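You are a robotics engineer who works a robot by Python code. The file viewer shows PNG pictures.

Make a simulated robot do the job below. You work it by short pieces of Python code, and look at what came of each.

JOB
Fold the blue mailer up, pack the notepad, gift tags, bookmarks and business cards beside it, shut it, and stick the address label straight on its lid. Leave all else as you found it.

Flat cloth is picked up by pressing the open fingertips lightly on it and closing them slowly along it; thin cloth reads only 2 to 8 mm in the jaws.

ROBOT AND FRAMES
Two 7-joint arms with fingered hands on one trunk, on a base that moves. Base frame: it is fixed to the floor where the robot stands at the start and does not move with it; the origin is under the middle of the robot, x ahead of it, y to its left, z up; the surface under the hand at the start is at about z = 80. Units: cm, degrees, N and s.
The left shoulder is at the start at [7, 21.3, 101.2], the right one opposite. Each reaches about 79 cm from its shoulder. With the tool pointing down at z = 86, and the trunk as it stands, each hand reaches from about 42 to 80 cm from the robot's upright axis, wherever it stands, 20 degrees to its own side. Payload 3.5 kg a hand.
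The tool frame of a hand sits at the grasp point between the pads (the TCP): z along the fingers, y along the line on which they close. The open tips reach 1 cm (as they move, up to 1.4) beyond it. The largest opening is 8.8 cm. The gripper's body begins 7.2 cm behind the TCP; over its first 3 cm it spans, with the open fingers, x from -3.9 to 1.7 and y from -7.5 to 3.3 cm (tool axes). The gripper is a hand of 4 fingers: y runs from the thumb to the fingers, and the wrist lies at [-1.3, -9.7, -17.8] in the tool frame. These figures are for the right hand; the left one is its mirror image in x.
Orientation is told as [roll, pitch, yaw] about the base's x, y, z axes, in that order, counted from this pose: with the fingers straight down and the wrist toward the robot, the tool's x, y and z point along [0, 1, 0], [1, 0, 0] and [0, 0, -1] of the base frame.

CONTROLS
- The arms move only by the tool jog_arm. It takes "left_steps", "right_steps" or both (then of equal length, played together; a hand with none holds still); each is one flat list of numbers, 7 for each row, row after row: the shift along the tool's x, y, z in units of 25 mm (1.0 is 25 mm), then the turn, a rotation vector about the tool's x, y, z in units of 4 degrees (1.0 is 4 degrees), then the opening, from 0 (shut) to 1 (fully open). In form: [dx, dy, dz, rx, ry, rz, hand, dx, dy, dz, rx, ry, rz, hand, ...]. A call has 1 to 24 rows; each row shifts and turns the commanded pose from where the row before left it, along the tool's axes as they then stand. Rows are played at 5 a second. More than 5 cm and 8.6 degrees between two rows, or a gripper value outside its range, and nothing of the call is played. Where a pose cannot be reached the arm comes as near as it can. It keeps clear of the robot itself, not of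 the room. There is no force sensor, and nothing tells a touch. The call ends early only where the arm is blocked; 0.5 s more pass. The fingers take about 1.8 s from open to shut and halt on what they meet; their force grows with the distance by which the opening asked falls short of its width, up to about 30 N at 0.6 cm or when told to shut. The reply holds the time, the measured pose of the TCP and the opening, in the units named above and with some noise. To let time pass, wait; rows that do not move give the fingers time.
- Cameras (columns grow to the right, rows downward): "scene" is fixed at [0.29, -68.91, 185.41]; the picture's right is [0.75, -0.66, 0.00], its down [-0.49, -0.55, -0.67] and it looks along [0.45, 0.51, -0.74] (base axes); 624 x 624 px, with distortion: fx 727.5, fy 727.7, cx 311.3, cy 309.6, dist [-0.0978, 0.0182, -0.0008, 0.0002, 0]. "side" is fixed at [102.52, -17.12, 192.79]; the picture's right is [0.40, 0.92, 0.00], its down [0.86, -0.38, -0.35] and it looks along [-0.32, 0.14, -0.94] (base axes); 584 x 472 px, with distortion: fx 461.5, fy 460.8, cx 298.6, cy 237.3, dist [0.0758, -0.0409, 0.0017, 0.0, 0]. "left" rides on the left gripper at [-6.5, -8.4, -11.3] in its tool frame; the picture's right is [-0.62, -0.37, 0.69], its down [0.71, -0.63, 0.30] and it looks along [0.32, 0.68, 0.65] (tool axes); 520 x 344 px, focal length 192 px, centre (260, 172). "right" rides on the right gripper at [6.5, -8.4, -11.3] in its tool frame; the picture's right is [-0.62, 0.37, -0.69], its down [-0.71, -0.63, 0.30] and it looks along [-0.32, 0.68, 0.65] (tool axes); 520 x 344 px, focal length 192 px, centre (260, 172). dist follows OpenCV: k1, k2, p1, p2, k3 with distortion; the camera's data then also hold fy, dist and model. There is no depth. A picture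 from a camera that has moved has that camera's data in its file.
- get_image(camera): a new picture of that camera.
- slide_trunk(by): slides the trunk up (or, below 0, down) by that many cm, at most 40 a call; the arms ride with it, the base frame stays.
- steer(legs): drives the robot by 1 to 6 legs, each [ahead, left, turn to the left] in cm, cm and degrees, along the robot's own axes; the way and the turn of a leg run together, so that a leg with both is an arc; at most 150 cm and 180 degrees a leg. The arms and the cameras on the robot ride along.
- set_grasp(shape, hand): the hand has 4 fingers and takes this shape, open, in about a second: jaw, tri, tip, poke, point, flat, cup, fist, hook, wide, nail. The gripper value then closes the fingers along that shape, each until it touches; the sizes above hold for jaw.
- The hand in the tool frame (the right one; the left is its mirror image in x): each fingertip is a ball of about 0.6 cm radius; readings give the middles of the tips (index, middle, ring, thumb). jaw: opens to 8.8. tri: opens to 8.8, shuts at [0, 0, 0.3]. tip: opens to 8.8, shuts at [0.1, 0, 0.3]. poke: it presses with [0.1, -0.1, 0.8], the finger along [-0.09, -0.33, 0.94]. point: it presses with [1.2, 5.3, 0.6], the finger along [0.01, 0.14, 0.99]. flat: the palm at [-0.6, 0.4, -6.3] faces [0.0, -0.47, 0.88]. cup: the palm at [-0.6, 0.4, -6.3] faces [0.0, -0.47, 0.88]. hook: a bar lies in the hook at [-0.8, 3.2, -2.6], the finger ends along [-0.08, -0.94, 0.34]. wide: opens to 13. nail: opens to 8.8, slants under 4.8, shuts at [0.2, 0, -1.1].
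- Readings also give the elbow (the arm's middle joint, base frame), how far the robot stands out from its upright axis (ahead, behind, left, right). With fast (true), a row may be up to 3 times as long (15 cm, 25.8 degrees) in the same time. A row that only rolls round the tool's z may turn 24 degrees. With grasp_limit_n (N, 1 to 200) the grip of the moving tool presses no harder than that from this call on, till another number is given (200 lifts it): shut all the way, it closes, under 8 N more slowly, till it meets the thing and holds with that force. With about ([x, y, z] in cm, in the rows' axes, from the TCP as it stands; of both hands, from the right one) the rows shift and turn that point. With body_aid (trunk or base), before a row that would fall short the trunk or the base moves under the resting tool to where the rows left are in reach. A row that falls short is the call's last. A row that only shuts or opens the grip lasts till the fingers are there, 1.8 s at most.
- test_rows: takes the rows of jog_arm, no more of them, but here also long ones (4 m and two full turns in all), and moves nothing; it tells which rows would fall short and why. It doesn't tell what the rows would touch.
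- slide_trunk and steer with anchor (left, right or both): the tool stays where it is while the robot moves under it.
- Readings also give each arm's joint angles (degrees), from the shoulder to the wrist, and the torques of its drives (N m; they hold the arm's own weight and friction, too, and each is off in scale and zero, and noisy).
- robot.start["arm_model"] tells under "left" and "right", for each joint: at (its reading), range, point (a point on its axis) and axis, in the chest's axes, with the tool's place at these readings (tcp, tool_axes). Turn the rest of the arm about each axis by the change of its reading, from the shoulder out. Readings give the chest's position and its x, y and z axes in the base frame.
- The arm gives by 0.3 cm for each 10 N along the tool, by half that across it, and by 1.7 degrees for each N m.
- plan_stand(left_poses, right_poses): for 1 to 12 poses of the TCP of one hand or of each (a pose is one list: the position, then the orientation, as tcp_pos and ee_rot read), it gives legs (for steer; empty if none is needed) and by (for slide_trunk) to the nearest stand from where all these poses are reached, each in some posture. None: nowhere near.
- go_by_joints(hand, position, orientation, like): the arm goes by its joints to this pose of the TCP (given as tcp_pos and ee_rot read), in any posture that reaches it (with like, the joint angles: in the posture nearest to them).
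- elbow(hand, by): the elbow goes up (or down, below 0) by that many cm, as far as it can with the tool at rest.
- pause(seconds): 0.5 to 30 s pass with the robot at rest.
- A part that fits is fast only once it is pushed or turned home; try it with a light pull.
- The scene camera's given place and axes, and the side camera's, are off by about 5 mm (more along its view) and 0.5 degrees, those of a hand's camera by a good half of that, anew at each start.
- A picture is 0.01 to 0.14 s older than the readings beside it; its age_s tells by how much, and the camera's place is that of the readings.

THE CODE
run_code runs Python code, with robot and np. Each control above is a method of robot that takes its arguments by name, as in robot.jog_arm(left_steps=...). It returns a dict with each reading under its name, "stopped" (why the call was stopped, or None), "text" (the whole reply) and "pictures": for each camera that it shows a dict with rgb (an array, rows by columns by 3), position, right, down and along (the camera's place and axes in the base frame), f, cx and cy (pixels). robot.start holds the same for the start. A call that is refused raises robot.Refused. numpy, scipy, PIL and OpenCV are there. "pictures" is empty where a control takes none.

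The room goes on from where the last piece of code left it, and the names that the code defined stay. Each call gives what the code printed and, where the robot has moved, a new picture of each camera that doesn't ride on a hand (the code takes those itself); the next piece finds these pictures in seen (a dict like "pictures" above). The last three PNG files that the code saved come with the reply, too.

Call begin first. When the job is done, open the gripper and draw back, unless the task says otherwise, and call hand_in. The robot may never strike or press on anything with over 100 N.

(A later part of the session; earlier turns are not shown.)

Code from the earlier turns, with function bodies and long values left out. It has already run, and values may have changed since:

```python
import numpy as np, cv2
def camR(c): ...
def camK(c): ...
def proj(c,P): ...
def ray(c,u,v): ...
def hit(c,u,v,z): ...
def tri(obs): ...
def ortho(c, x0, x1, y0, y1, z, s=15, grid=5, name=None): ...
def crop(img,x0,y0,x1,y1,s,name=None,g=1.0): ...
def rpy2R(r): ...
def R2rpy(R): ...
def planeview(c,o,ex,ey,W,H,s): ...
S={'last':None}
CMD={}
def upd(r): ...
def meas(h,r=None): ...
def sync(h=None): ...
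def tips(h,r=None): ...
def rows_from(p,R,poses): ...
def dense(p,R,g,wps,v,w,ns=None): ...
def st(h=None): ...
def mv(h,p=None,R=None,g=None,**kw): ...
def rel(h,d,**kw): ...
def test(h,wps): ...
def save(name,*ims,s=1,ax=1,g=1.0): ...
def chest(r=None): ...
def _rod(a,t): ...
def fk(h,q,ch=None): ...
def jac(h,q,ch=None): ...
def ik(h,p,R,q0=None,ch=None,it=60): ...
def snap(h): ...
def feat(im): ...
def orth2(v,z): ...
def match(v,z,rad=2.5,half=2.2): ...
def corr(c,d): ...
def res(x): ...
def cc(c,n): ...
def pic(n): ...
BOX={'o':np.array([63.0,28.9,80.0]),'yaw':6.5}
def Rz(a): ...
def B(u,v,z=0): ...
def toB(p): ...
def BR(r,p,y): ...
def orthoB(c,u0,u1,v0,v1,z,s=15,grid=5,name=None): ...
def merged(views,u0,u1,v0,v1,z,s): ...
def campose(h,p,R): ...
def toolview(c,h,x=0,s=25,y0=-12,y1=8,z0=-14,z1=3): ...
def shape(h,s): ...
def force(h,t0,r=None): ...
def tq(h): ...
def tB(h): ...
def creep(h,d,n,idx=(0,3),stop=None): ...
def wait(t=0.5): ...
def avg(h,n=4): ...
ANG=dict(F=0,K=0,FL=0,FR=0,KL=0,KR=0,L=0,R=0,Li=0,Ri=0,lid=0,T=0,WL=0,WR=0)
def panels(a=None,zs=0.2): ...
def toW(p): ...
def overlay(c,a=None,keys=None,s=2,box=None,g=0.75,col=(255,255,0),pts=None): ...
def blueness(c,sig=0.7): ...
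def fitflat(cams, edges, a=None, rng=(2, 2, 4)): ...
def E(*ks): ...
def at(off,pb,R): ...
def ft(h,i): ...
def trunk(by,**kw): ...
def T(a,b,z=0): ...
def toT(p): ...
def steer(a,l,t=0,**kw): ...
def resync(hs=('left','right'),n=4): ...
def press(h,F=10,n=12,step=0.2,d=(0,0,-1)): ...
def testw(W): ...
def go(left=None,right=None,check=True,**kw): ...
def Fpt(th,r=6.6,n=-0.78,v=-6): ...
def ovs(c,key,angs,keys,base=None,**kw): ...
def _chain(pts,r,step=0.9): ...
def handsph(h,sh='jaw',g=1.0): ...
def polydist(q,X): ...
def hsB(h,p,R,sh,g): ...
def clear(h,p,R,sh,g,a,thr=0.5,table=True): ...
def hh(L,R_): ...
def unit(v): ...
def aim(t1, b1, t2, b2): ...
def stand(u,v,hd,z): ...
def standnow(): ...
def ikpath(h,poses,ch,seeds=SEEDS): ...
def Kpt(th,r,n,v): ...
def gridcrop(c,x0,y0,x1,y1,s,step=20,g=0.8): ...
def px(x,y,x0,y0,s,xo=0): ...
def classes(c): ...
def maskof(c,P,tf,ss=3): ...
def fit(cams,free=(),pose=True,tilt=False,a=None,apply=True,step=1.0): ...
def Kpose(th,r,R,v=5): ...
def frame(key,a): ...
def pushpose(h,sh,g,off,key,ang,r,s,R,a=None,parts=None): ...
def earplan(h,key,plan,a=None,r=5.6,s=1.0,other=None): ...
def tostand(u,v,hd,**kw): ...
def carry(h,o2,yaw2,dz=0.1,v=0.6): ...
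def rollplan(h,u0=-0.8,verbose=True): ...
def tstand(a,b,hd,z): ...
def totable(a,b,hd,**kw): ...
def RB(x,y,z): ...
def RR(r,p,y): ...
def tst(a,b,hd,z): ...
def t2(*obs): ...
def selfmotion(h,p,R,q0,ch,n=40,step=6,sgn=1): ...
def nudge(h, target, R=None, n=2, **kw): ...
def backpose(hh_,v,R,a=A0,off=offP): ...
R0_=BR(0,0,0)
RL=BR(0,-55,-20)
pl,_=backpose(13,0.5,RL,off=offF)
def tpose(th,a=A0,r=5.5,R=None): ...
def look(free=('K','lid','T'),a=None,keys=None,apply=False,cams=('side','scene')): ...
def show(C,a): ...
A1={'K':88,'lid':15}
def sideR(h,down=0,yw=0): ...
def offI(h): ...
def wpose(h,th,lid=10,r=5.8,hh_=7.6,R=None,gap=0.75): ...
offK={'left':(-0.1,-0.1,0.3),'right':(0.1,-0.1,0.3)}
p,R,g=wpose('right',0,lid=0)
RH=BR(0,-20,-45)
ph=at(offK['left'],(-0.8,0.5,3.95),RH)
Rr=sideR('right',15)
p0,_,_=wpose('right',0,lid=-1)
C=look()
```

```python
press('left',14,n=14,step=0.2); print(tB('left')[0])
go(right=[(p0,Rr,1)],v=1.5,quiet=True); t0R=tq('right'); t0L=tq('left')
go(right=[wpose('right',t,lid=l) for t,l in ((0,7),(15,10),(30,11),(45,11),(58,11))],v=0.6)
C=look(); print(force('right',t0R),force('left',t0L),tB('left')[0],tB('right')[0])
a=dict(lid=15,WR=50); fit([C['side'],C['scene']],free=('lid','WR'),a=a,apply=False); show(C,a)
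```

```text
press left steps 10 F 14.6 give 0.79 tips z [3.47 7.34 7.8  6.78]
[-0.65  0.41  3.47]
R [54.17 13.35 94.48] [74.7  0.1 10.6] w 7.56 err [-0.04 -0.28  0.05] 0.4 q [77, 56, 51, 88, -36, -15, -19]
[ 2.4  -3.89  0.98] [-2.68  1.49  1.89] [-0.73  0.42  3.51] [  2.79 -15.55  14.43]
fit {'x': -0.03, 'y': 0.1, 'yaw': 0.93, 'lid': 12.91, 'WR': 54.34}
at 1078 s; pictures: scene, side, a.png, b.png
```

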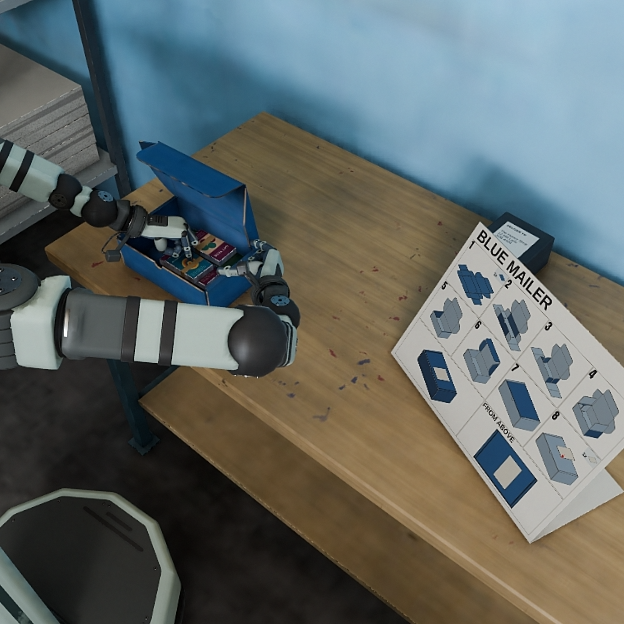

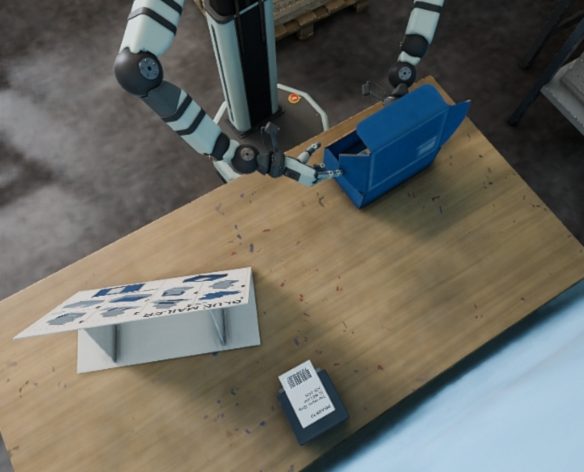

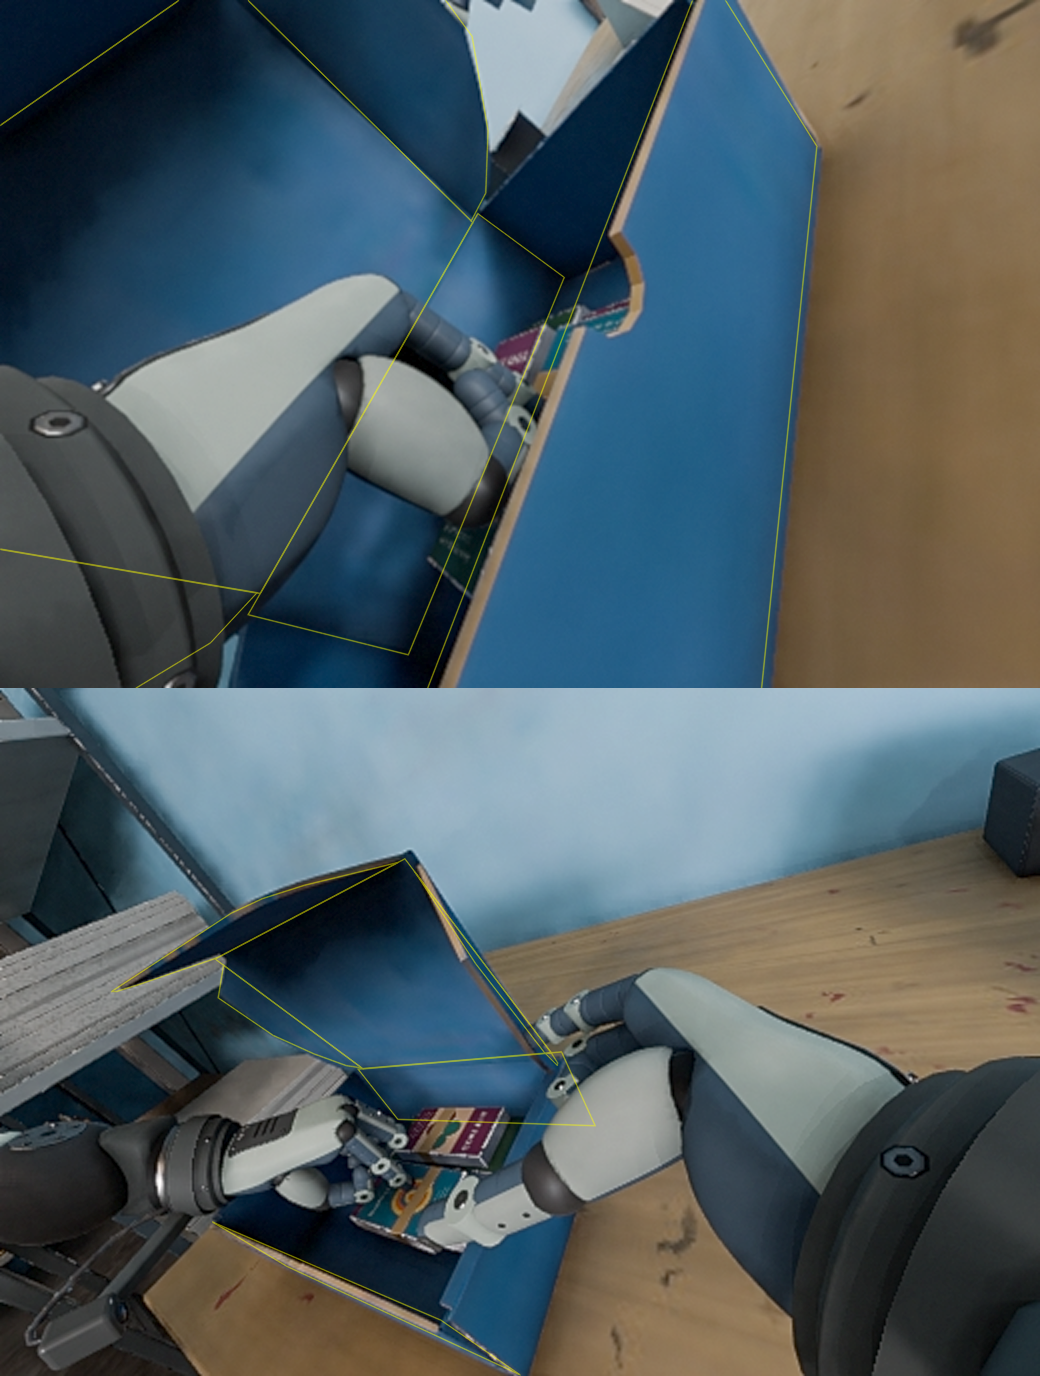

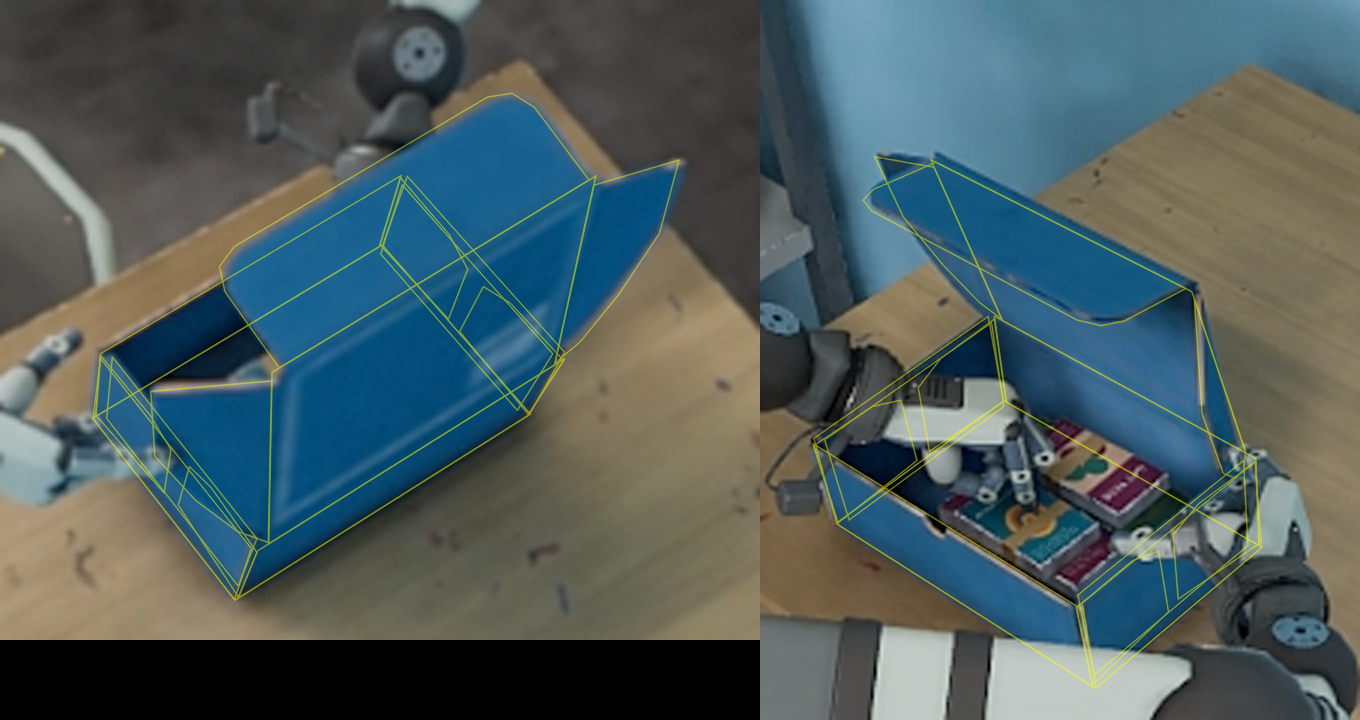

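```python
go(right=[wpose('right',t,lid=l,r=5.6) for t,l in ((72,10),(86,9),(98,8))],v=0.6)
C=look(); print(force('right',t0R),force('left',t0L),tB('left')[0],tB('right')[0])
a=dict(lid=8,WR=94); fit([C['side'],C['scene']],free=('lid','WR'),a=a,apply=False); show(C,a)
```

```text
R [52.63 16.95 94.63] [74.8  0.1 10.4] w 7.35 err [-0.16 -0.23  0.03] 0.2 q [78, 54, 50, 93, -36, -8, -21]
[ 1.42 -4.52  0.62] [-3.01  1.8   2.72] [-0.74  0.29  3.64] [  1.1  -11.65  14.56]
fit {'x': -0.04, 'y': 0.01, 'yaw': 1.37, 'lid': 8.88, 'WR': 99.07}
at 1083 s; pictures: scene, side, a.png, b.png
```

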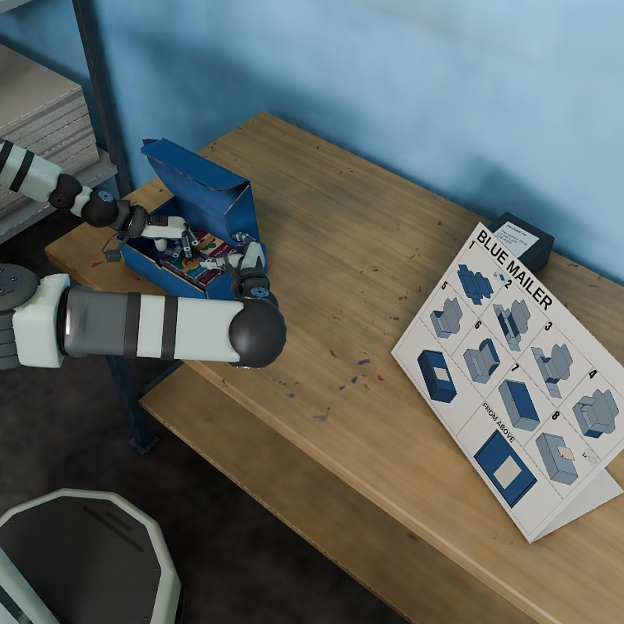

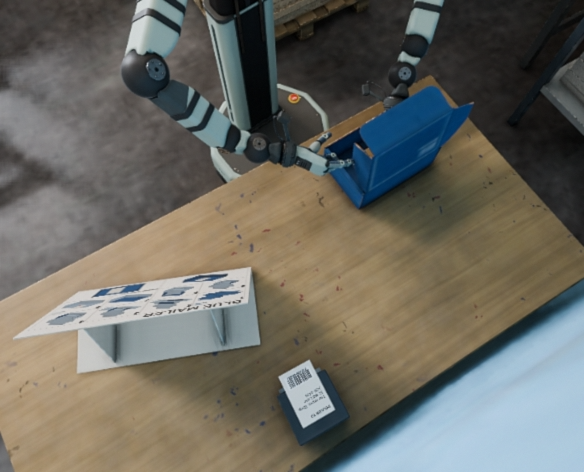

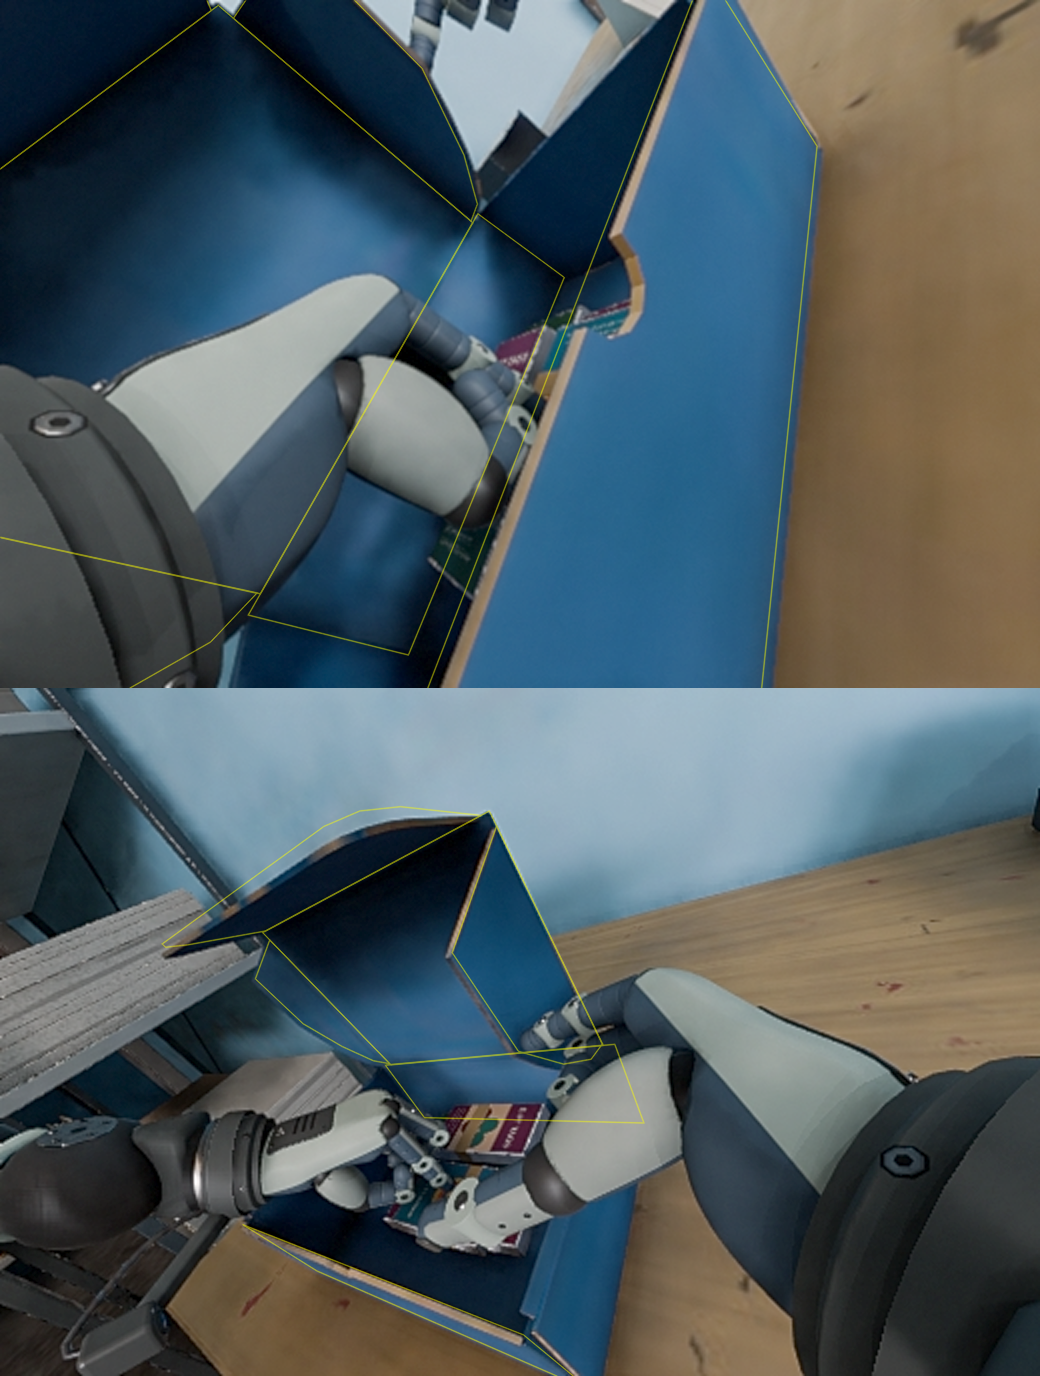

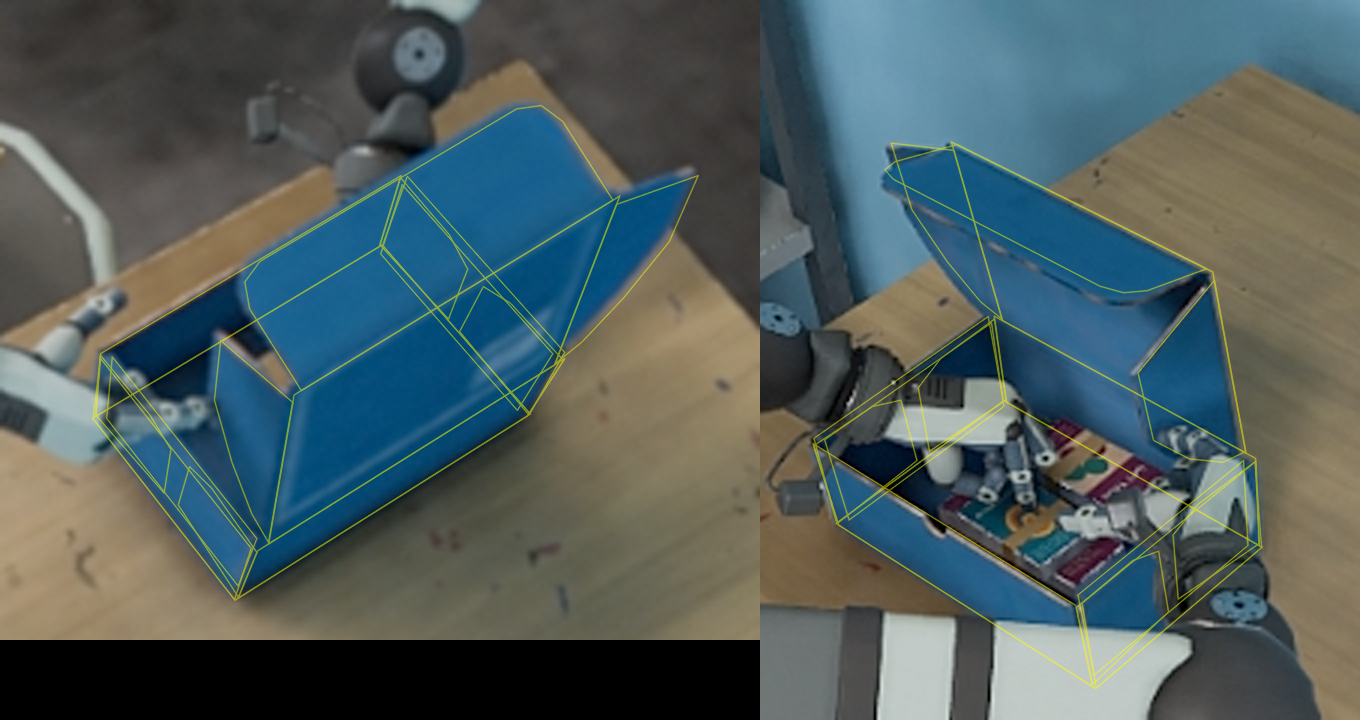

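```python
go(right=[wpose('right',t,lid=8,r=5.6) for t in (84,68,52)],v=1,quiet=True)
go(right=[(CMD['right'][0]+Rz(BOX['yaw'])@[-1,-8,2],Rr,1)],left=[(ph+[0,0,2.5],RH,1)],v=1.5)
go(left=[(ph+[0,0,9]+Rz(BOX['yaw'])@[-4,4,0],RH,1),(B(-10,14,17),RH,1)],v=2.5)
C=look(); fit([C['side'],C['scene'],C['right']],free=('K','lid','WR','T','WL'),a=dict(lid=8,WR=62,T=73),apply=True); show(C,{})
```

```text
L [52.45 29.81 86.88] [  0.2 -20.2 -34.7] w 0.0 err [-0.1   0.1   0.11] 0.3 q [78, 27, 64, 87, 0, 14, -92]
R [55.62  5.41 96.93] [74.7  0.2 10.5] w 8.17 err [-0.03 -0.02  0.16] 0.4 q [82, 65, 48, 84, -37, -27, -14]
L [40.97 41.28 96.74] [  0.2 -20.4 -34.8] w 0.0 err [-0.04  0.04 -0.26] 0.5 q [96, 64, 61, 122, 9, 11, -96]
fit {'x': 0.03, 'y': 0.03, 'yaw': 0.44, 'K': 88.03, 'lid': 6.87, 'WR': 68.11, 'T': 65.74, 'WL': 5.43}
  box [53.41 29.31 80.  ] 10.8 table [ 16.54 -30.36]
at 1094 s; pictures: scene, side, a.png, b.png
```

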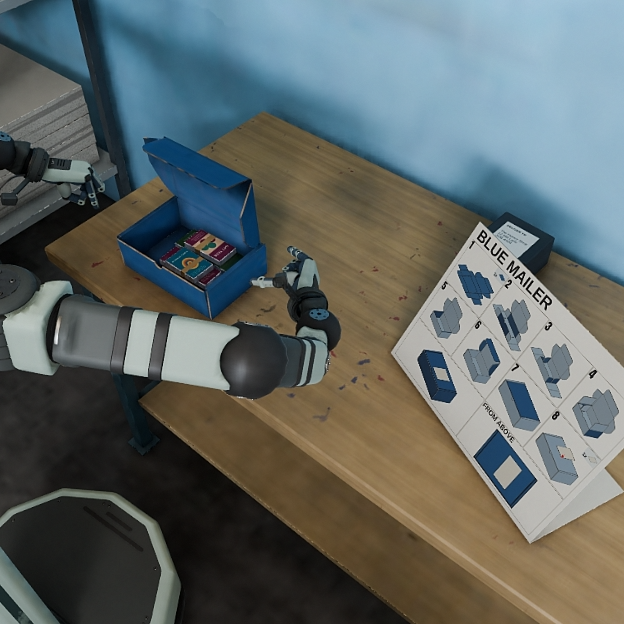

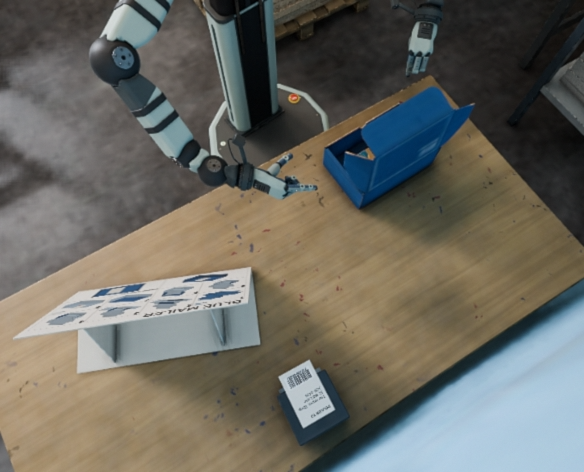

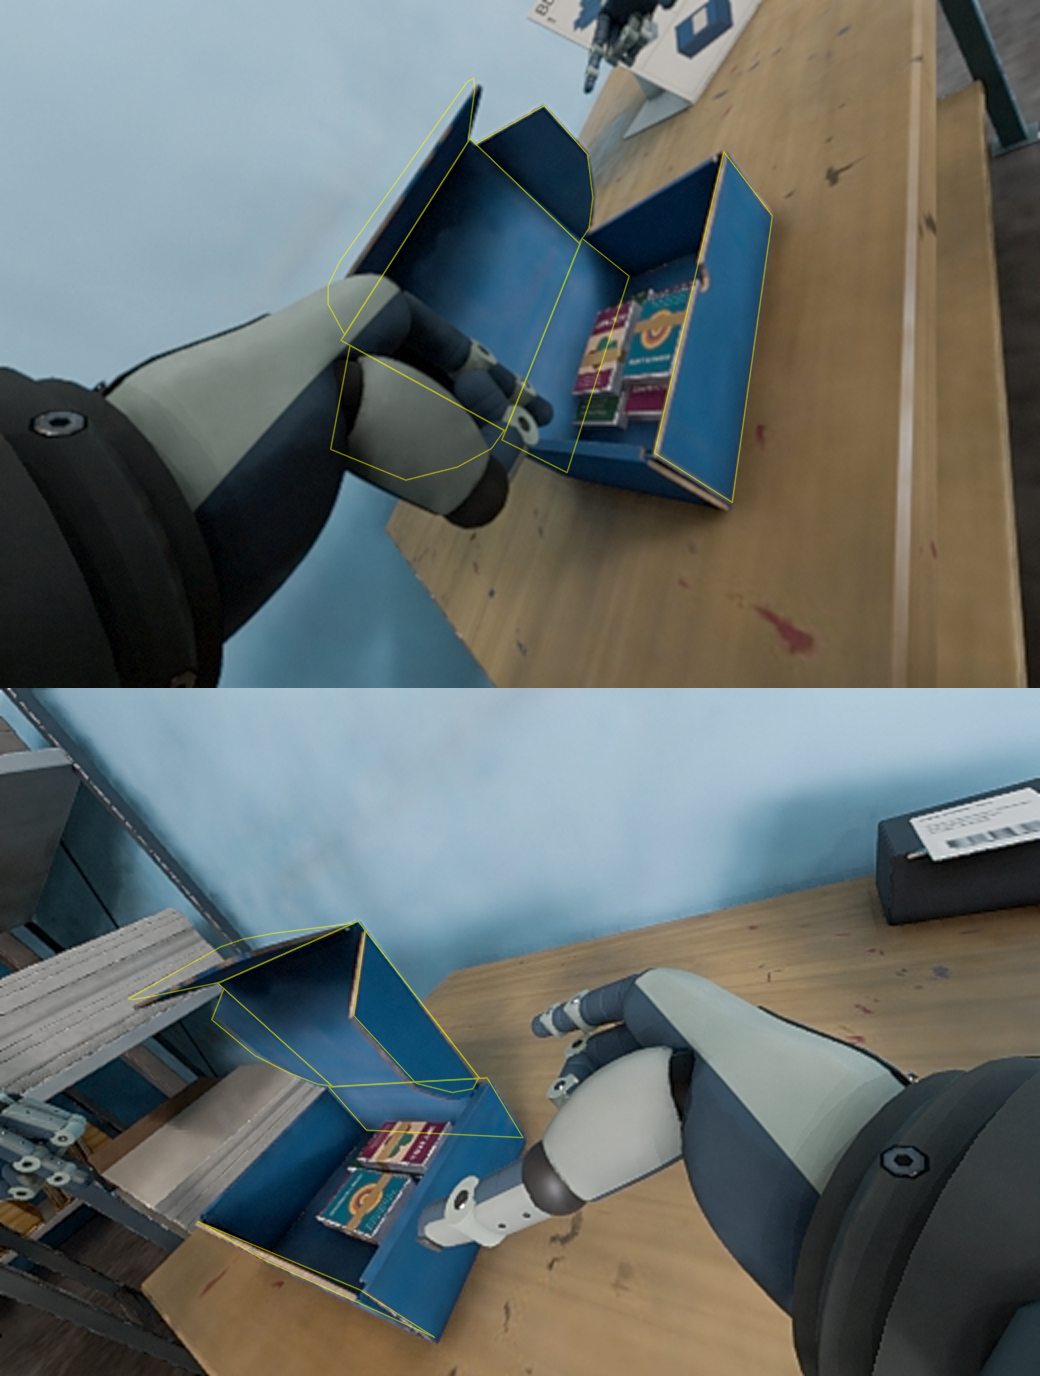

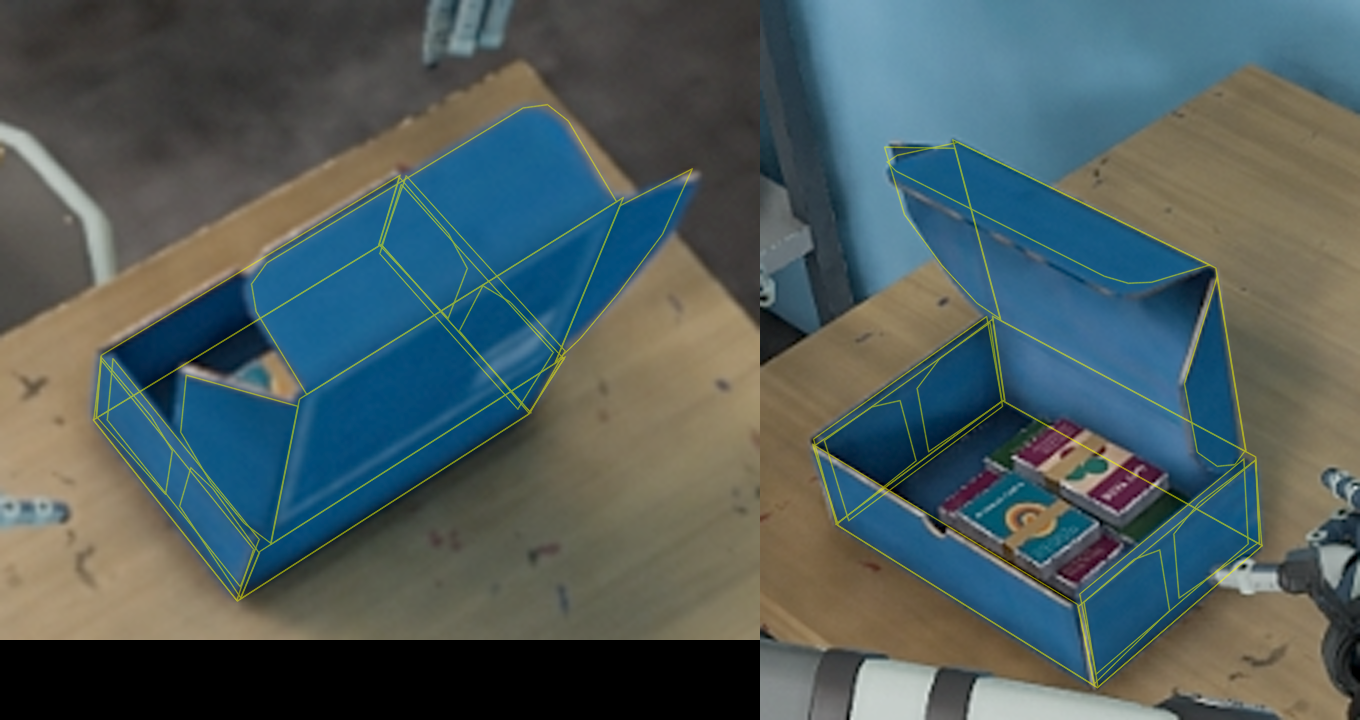

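```python
ANG.update(T=73,WL=0)
shape('right','poke'); shape('left','tip'); resync(n=2)
RH2=BR(0,-20,45); ph2=at(offK['right'],(-0.8,-0.5,3.95),RH2)
Rl=sideR('left',15); p0l,_,_=wpose('left',0,lid=-1)
print(clear('right',ph2,RH2,'poke',1,{'lid':16},1.5))
go(left=[(B(-7,25,19),Rl,1),(p0l+Rz(BOX['yaw'])@[0,6,0],Rl,1)],right=[(B(-10,-14,17),RH2,1),(ph2+[0,0,9]+Rz(BOX['yaw'])@[-4,-4,0],RH2,1)],w=8)
go(right=[(ph2+[0,0,4],RH2,1),(ph2+[0,0,0.8],RH2,1)],v=2)
print(tB('left'),tB('right'),toB(S['last']['right_elbow']))
C=look(); show(C,{})
```

```text
L [53.52 53.51 95.19] [-74.9   0.   10.9] w 8.12 err [-0.12  0.11  0.02] 0.1 q [65, 42, 77, 47, -23, -47, -14]
R [49.7  23.59 93.25] [ -0.3 -20.   56. ] w 0.01 err [ 0.08 -0.33 -0.02] 0.3 q [103, 37, 40, 112, -8, 25, -79]
R [52.84 28.38 85.04] [ -0.3 -19.9  55.9] w 0.01 err [ 0.05 -0.22 -0.03] 0.3 q [87, 24, 43, 89, -14, 21, -79]
[[ 9.64 23.65 15.06]
 [ 4.48 27.85 15.57]
 [ 4.21 28.79 14.32]
 [-0.21 23.73 15.06]] [[-0.74 -0.61  4.8 ]
 [-1.41 -2.52  8.72]
 [-0.79 -3.8   9.18]
 [-2.12 -1.46  8.17]] [-20.51 -31.32  39.42]
at 1108 s; pictures: scene, side, a.png, b.png
```

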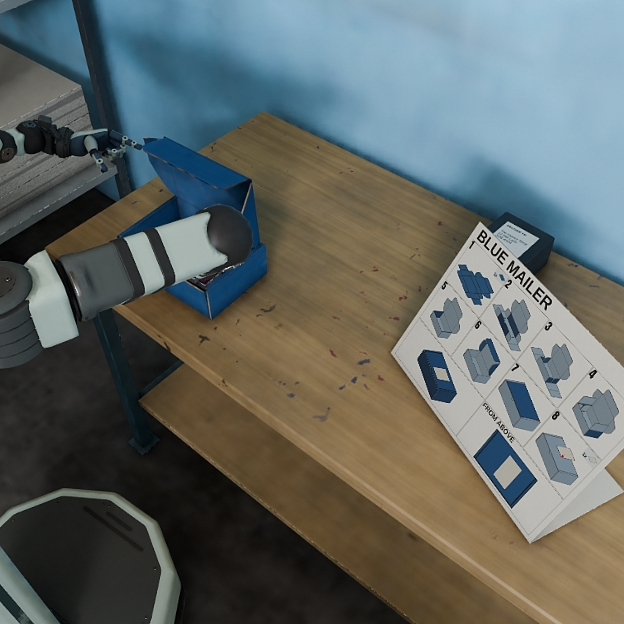

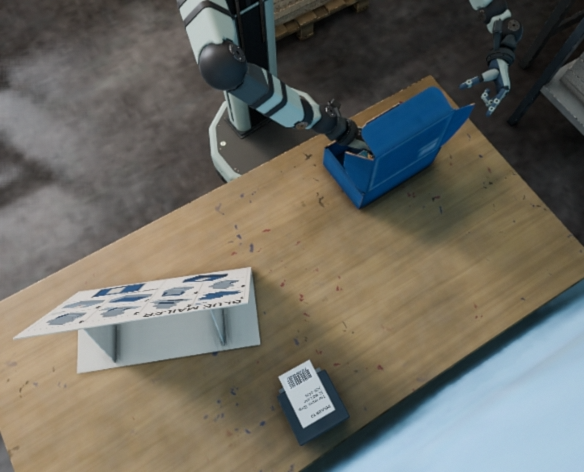

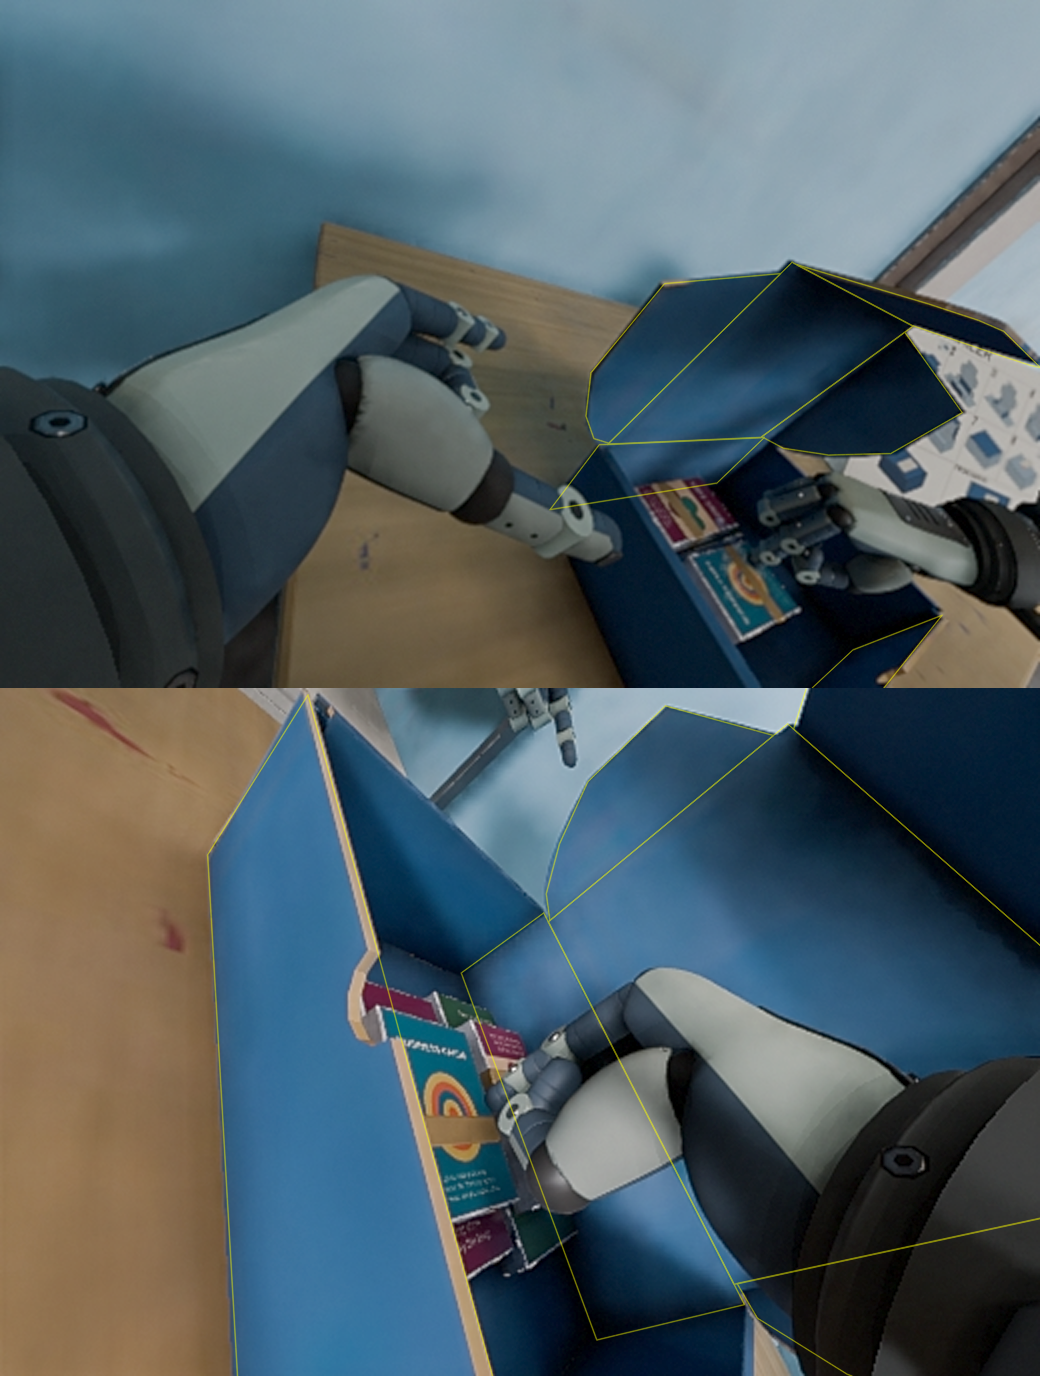

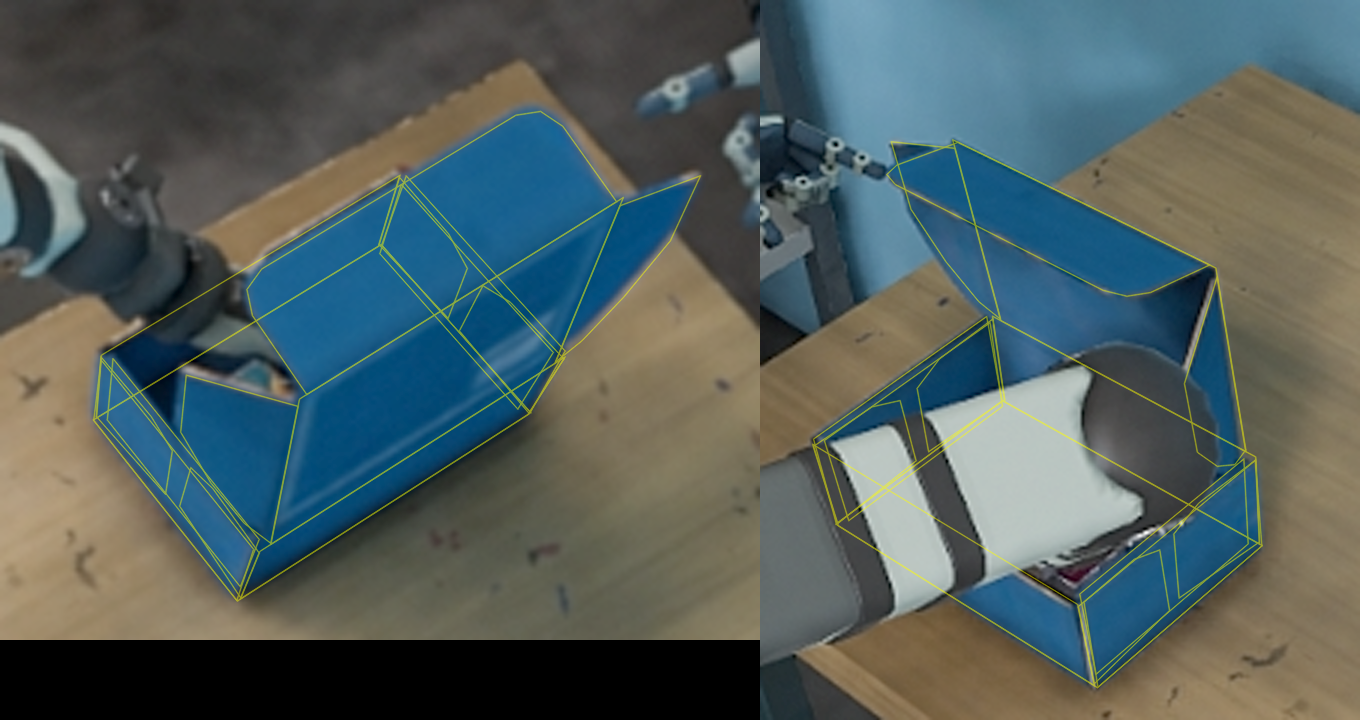

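```python
press('right',14,n=14,step=0.2); print(tB('right')[0])
go(left=[(p0l,Rl,1)],v=1.5,quiet=True); t0R=tq('right'); t0L=tq('left')
go(left=[wpose('left',t,lid=l) for t,l in ((0,7),(15,10),(30,11),(45,11),(58,11))],v=0.6)
print(force('right',t0R),force('left',t0L),tB('left')[0],tB('right')[0])
go(left=[wpose('left',t,lid=l,r=5.6) for t,l in ((72,10),(86,9),(98,8))],v=0.6)
C=look(); print(force('right',t0R),force('left',t0L),tB('left')[0],tB('right')[0])
a=dict(lid=8,WL=95); show(C,a)
```

```text
press right steps 11 F 19.5 give 1.05 tips z [3.71 7.53 7.99 6.99]
[-0.75 -0.37  3.71]
L [48.4  44.25 94.64] [-74.9   0.   11. ] w 8.15 err [-0.08  0.07  0.22] 0.2 q [67, 52, 72, 82, -21, -24, -24]
[-1.25 -1.21  1.85] [ 3.2   0.87 -0.27] [ 2.8  15.48 14.6 ] [-0.68 -0.31  3.62]
L [48.25 40.5  94.82] [-74.9   0.1  11.1] w 7.71 err [-0.19  0.15  0.24] 0.3 q [68, 51, 71, 87, -21, -17, -26]
[ 5.13  3.52 -0.38] [-0.19  3.49  1.39] [ 2.15 11.87 14.78] [-0.69 -0.33  3.79]
at 1124 s; pictures: scene, side, a.png, b.png
```

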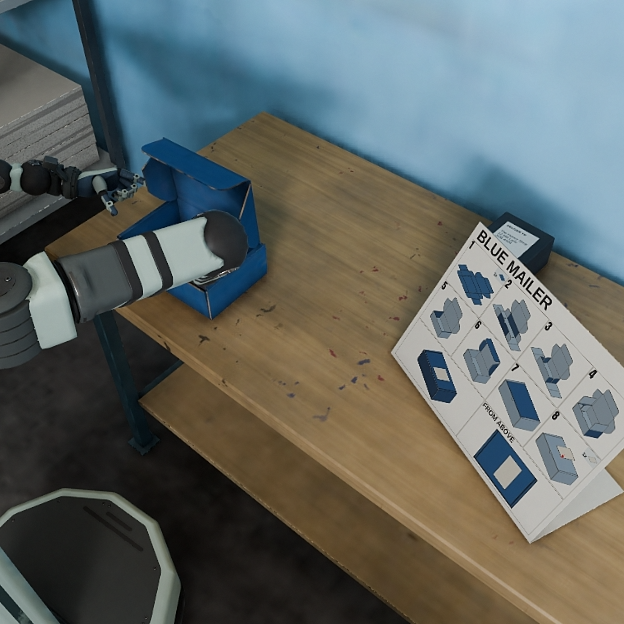

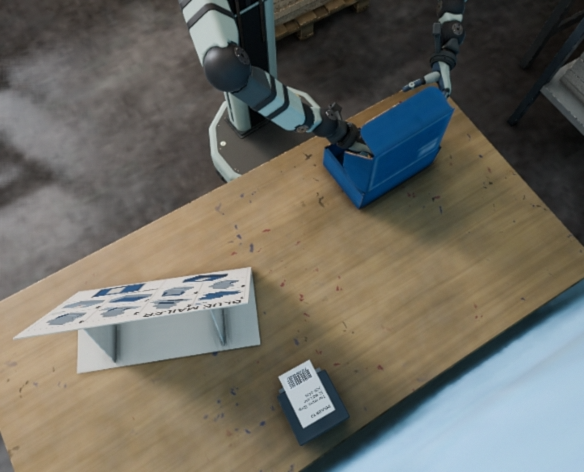

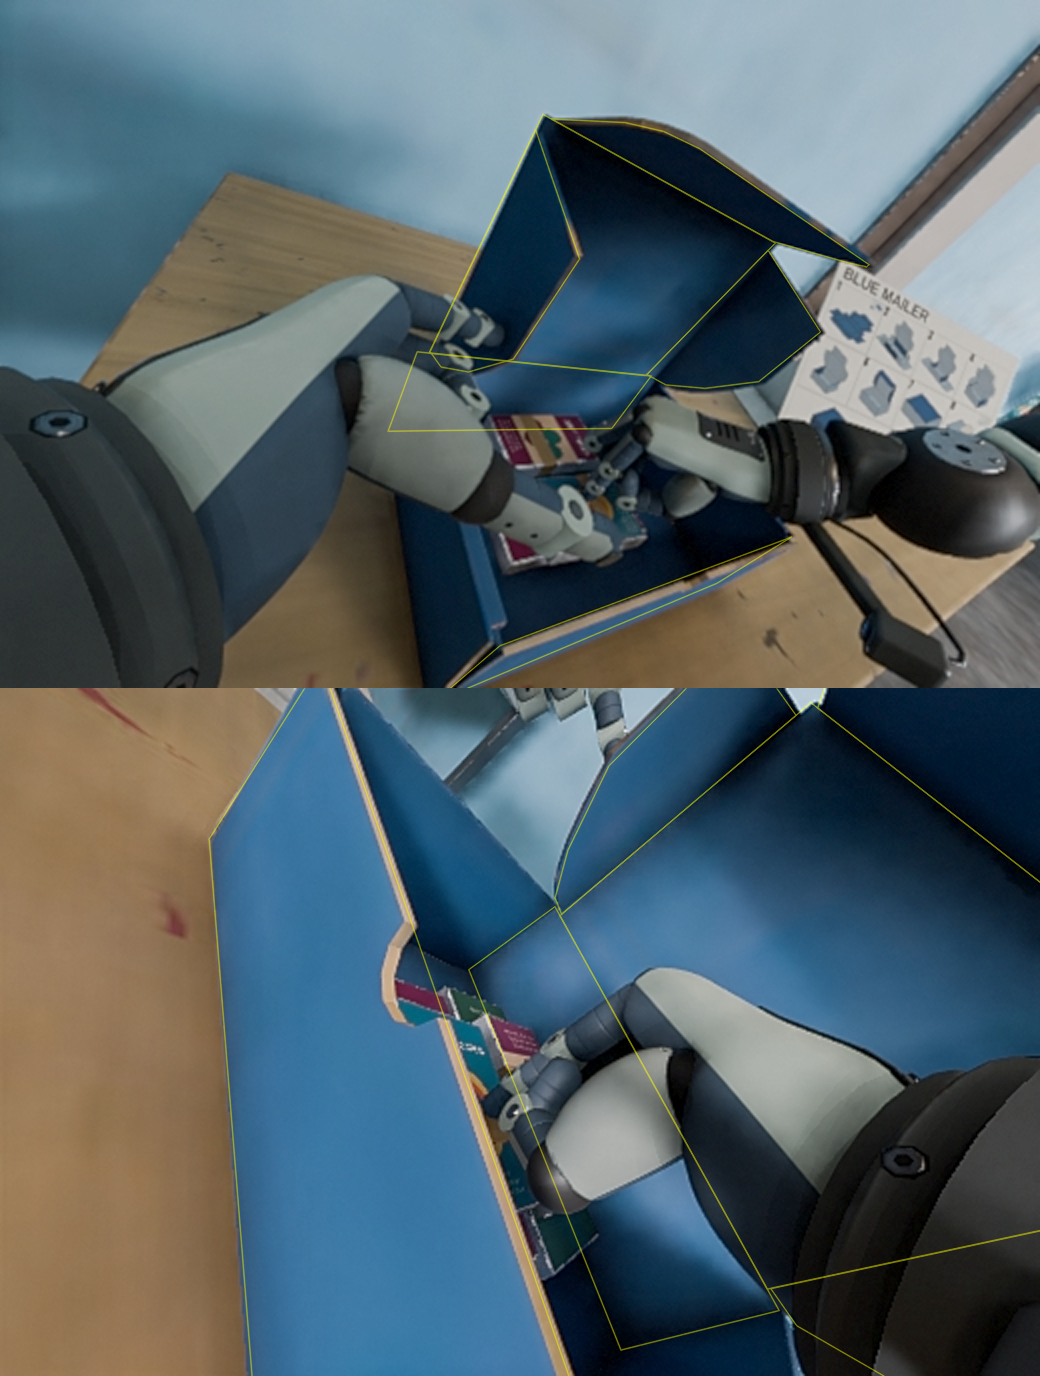

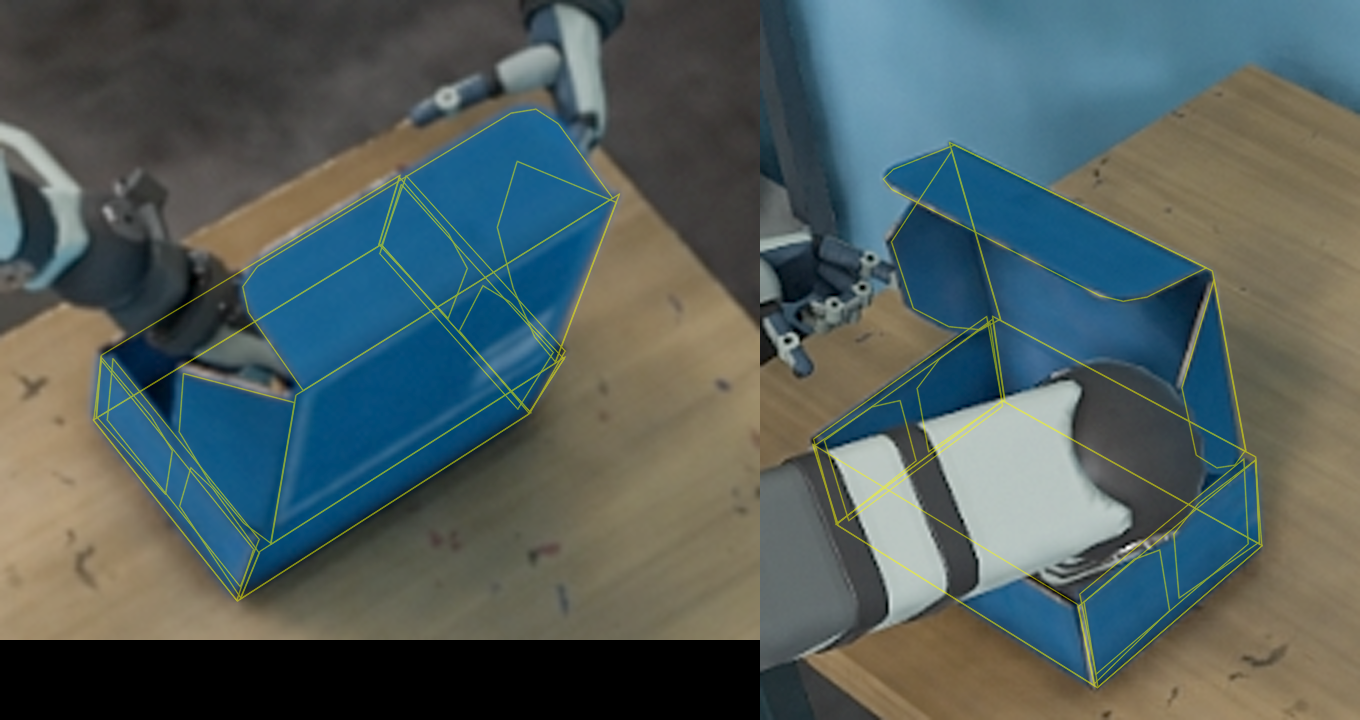

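```python
go(left=[wpose('left',t,lid=8,r=5.6) for t in (84,68,52)],v=1,quiet=True)
go(left=[(CMD['left'][0]+Rz(BOX['yaw'])@[0,3,3],Rl,1)],right=[(ph2+[0,0,2.5],RH2,1)],v=1.5,quiet=True)
go(right=[(ph2+[0,0,9]+Rz(BOX['yaw'])@[-4,-4,0],RH2,1),(B(-10,-14,17),RH2,1)],v=2.5,quiet=True)
shape('right','tip')
Rr=sideR('right',15); Rl=sideR('left',15)
ANG.update(WL=68)
pr=wpose('right',50,lid=7,r=5,hh_=11)[0]+Rz(BOX['yaw'])@[0,-3,0]; pl=wpose('left',50,lid=7,r=5,hh_=11)[0]+Rz(BOX['yaw'])@[0,3,0]
go(right=[(B(-6,-21,19),Rr,1),(pr,Rr,1)],left=[(pl,Rl,1),(pl,Rl,1)],w=8)
resync(n=4)
C=look(); fit([C['side'],C['scene']],free=('K','lid','WR','WL'),apply=False); show(C,{})
for l in (8,25,40,52):
    a={'lid':l,'WL':96,'WR':96}
    print(l,[clear(h,*wpose(h,96,lid=l,r=4.5,hh_=11)[:2],'tip',1,a,1.5) for h in ('left','right')])
print(testw({h:[wpose(h,96,lid=l,r=4.5,hh_=11) for l in (8,25,40,52)] for h in ('left','right')}))
```

```text
L [49.14 47.39 98.32] [-75.    0.   10.9] w 8.07 err [-0.1  -0.07  0.04] 0.1 q [71, 56, 74, 81, -16, -28, -22]
R [56.27 10.73 98.21] [74.9 -0.2 10.8] w 8.42 err [ 0.03 -0.17 -0.07] 0.2 q [85, 59, 46, 87, -36, -20, -14]
fit {'x': 0.01, 'y': 0.02, 'yaw': 0.67, 'K': 88.19, 'lid': 6.92, 'WR': 79.09, 'WL': 60.54}
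8 ['WL:idxtip-0.1,idx1.1', 'WR:idxtip-0.1,idx1.1']
25 ['WL:idxtip-0.1,idx1.1', 'WR:idxtip-0.1,idx1.1']
40 ['WL:idxtip-0.1,idx1.1', 'WR:idxtip-0.1,idx1.1']
52 ['WL:idxtip-0.1,idx1.1', 'WR:idxtip-0.1,idx1.1']
every row is in reach
at 1141 s; pictures: scene, side, a.png, b.png
```

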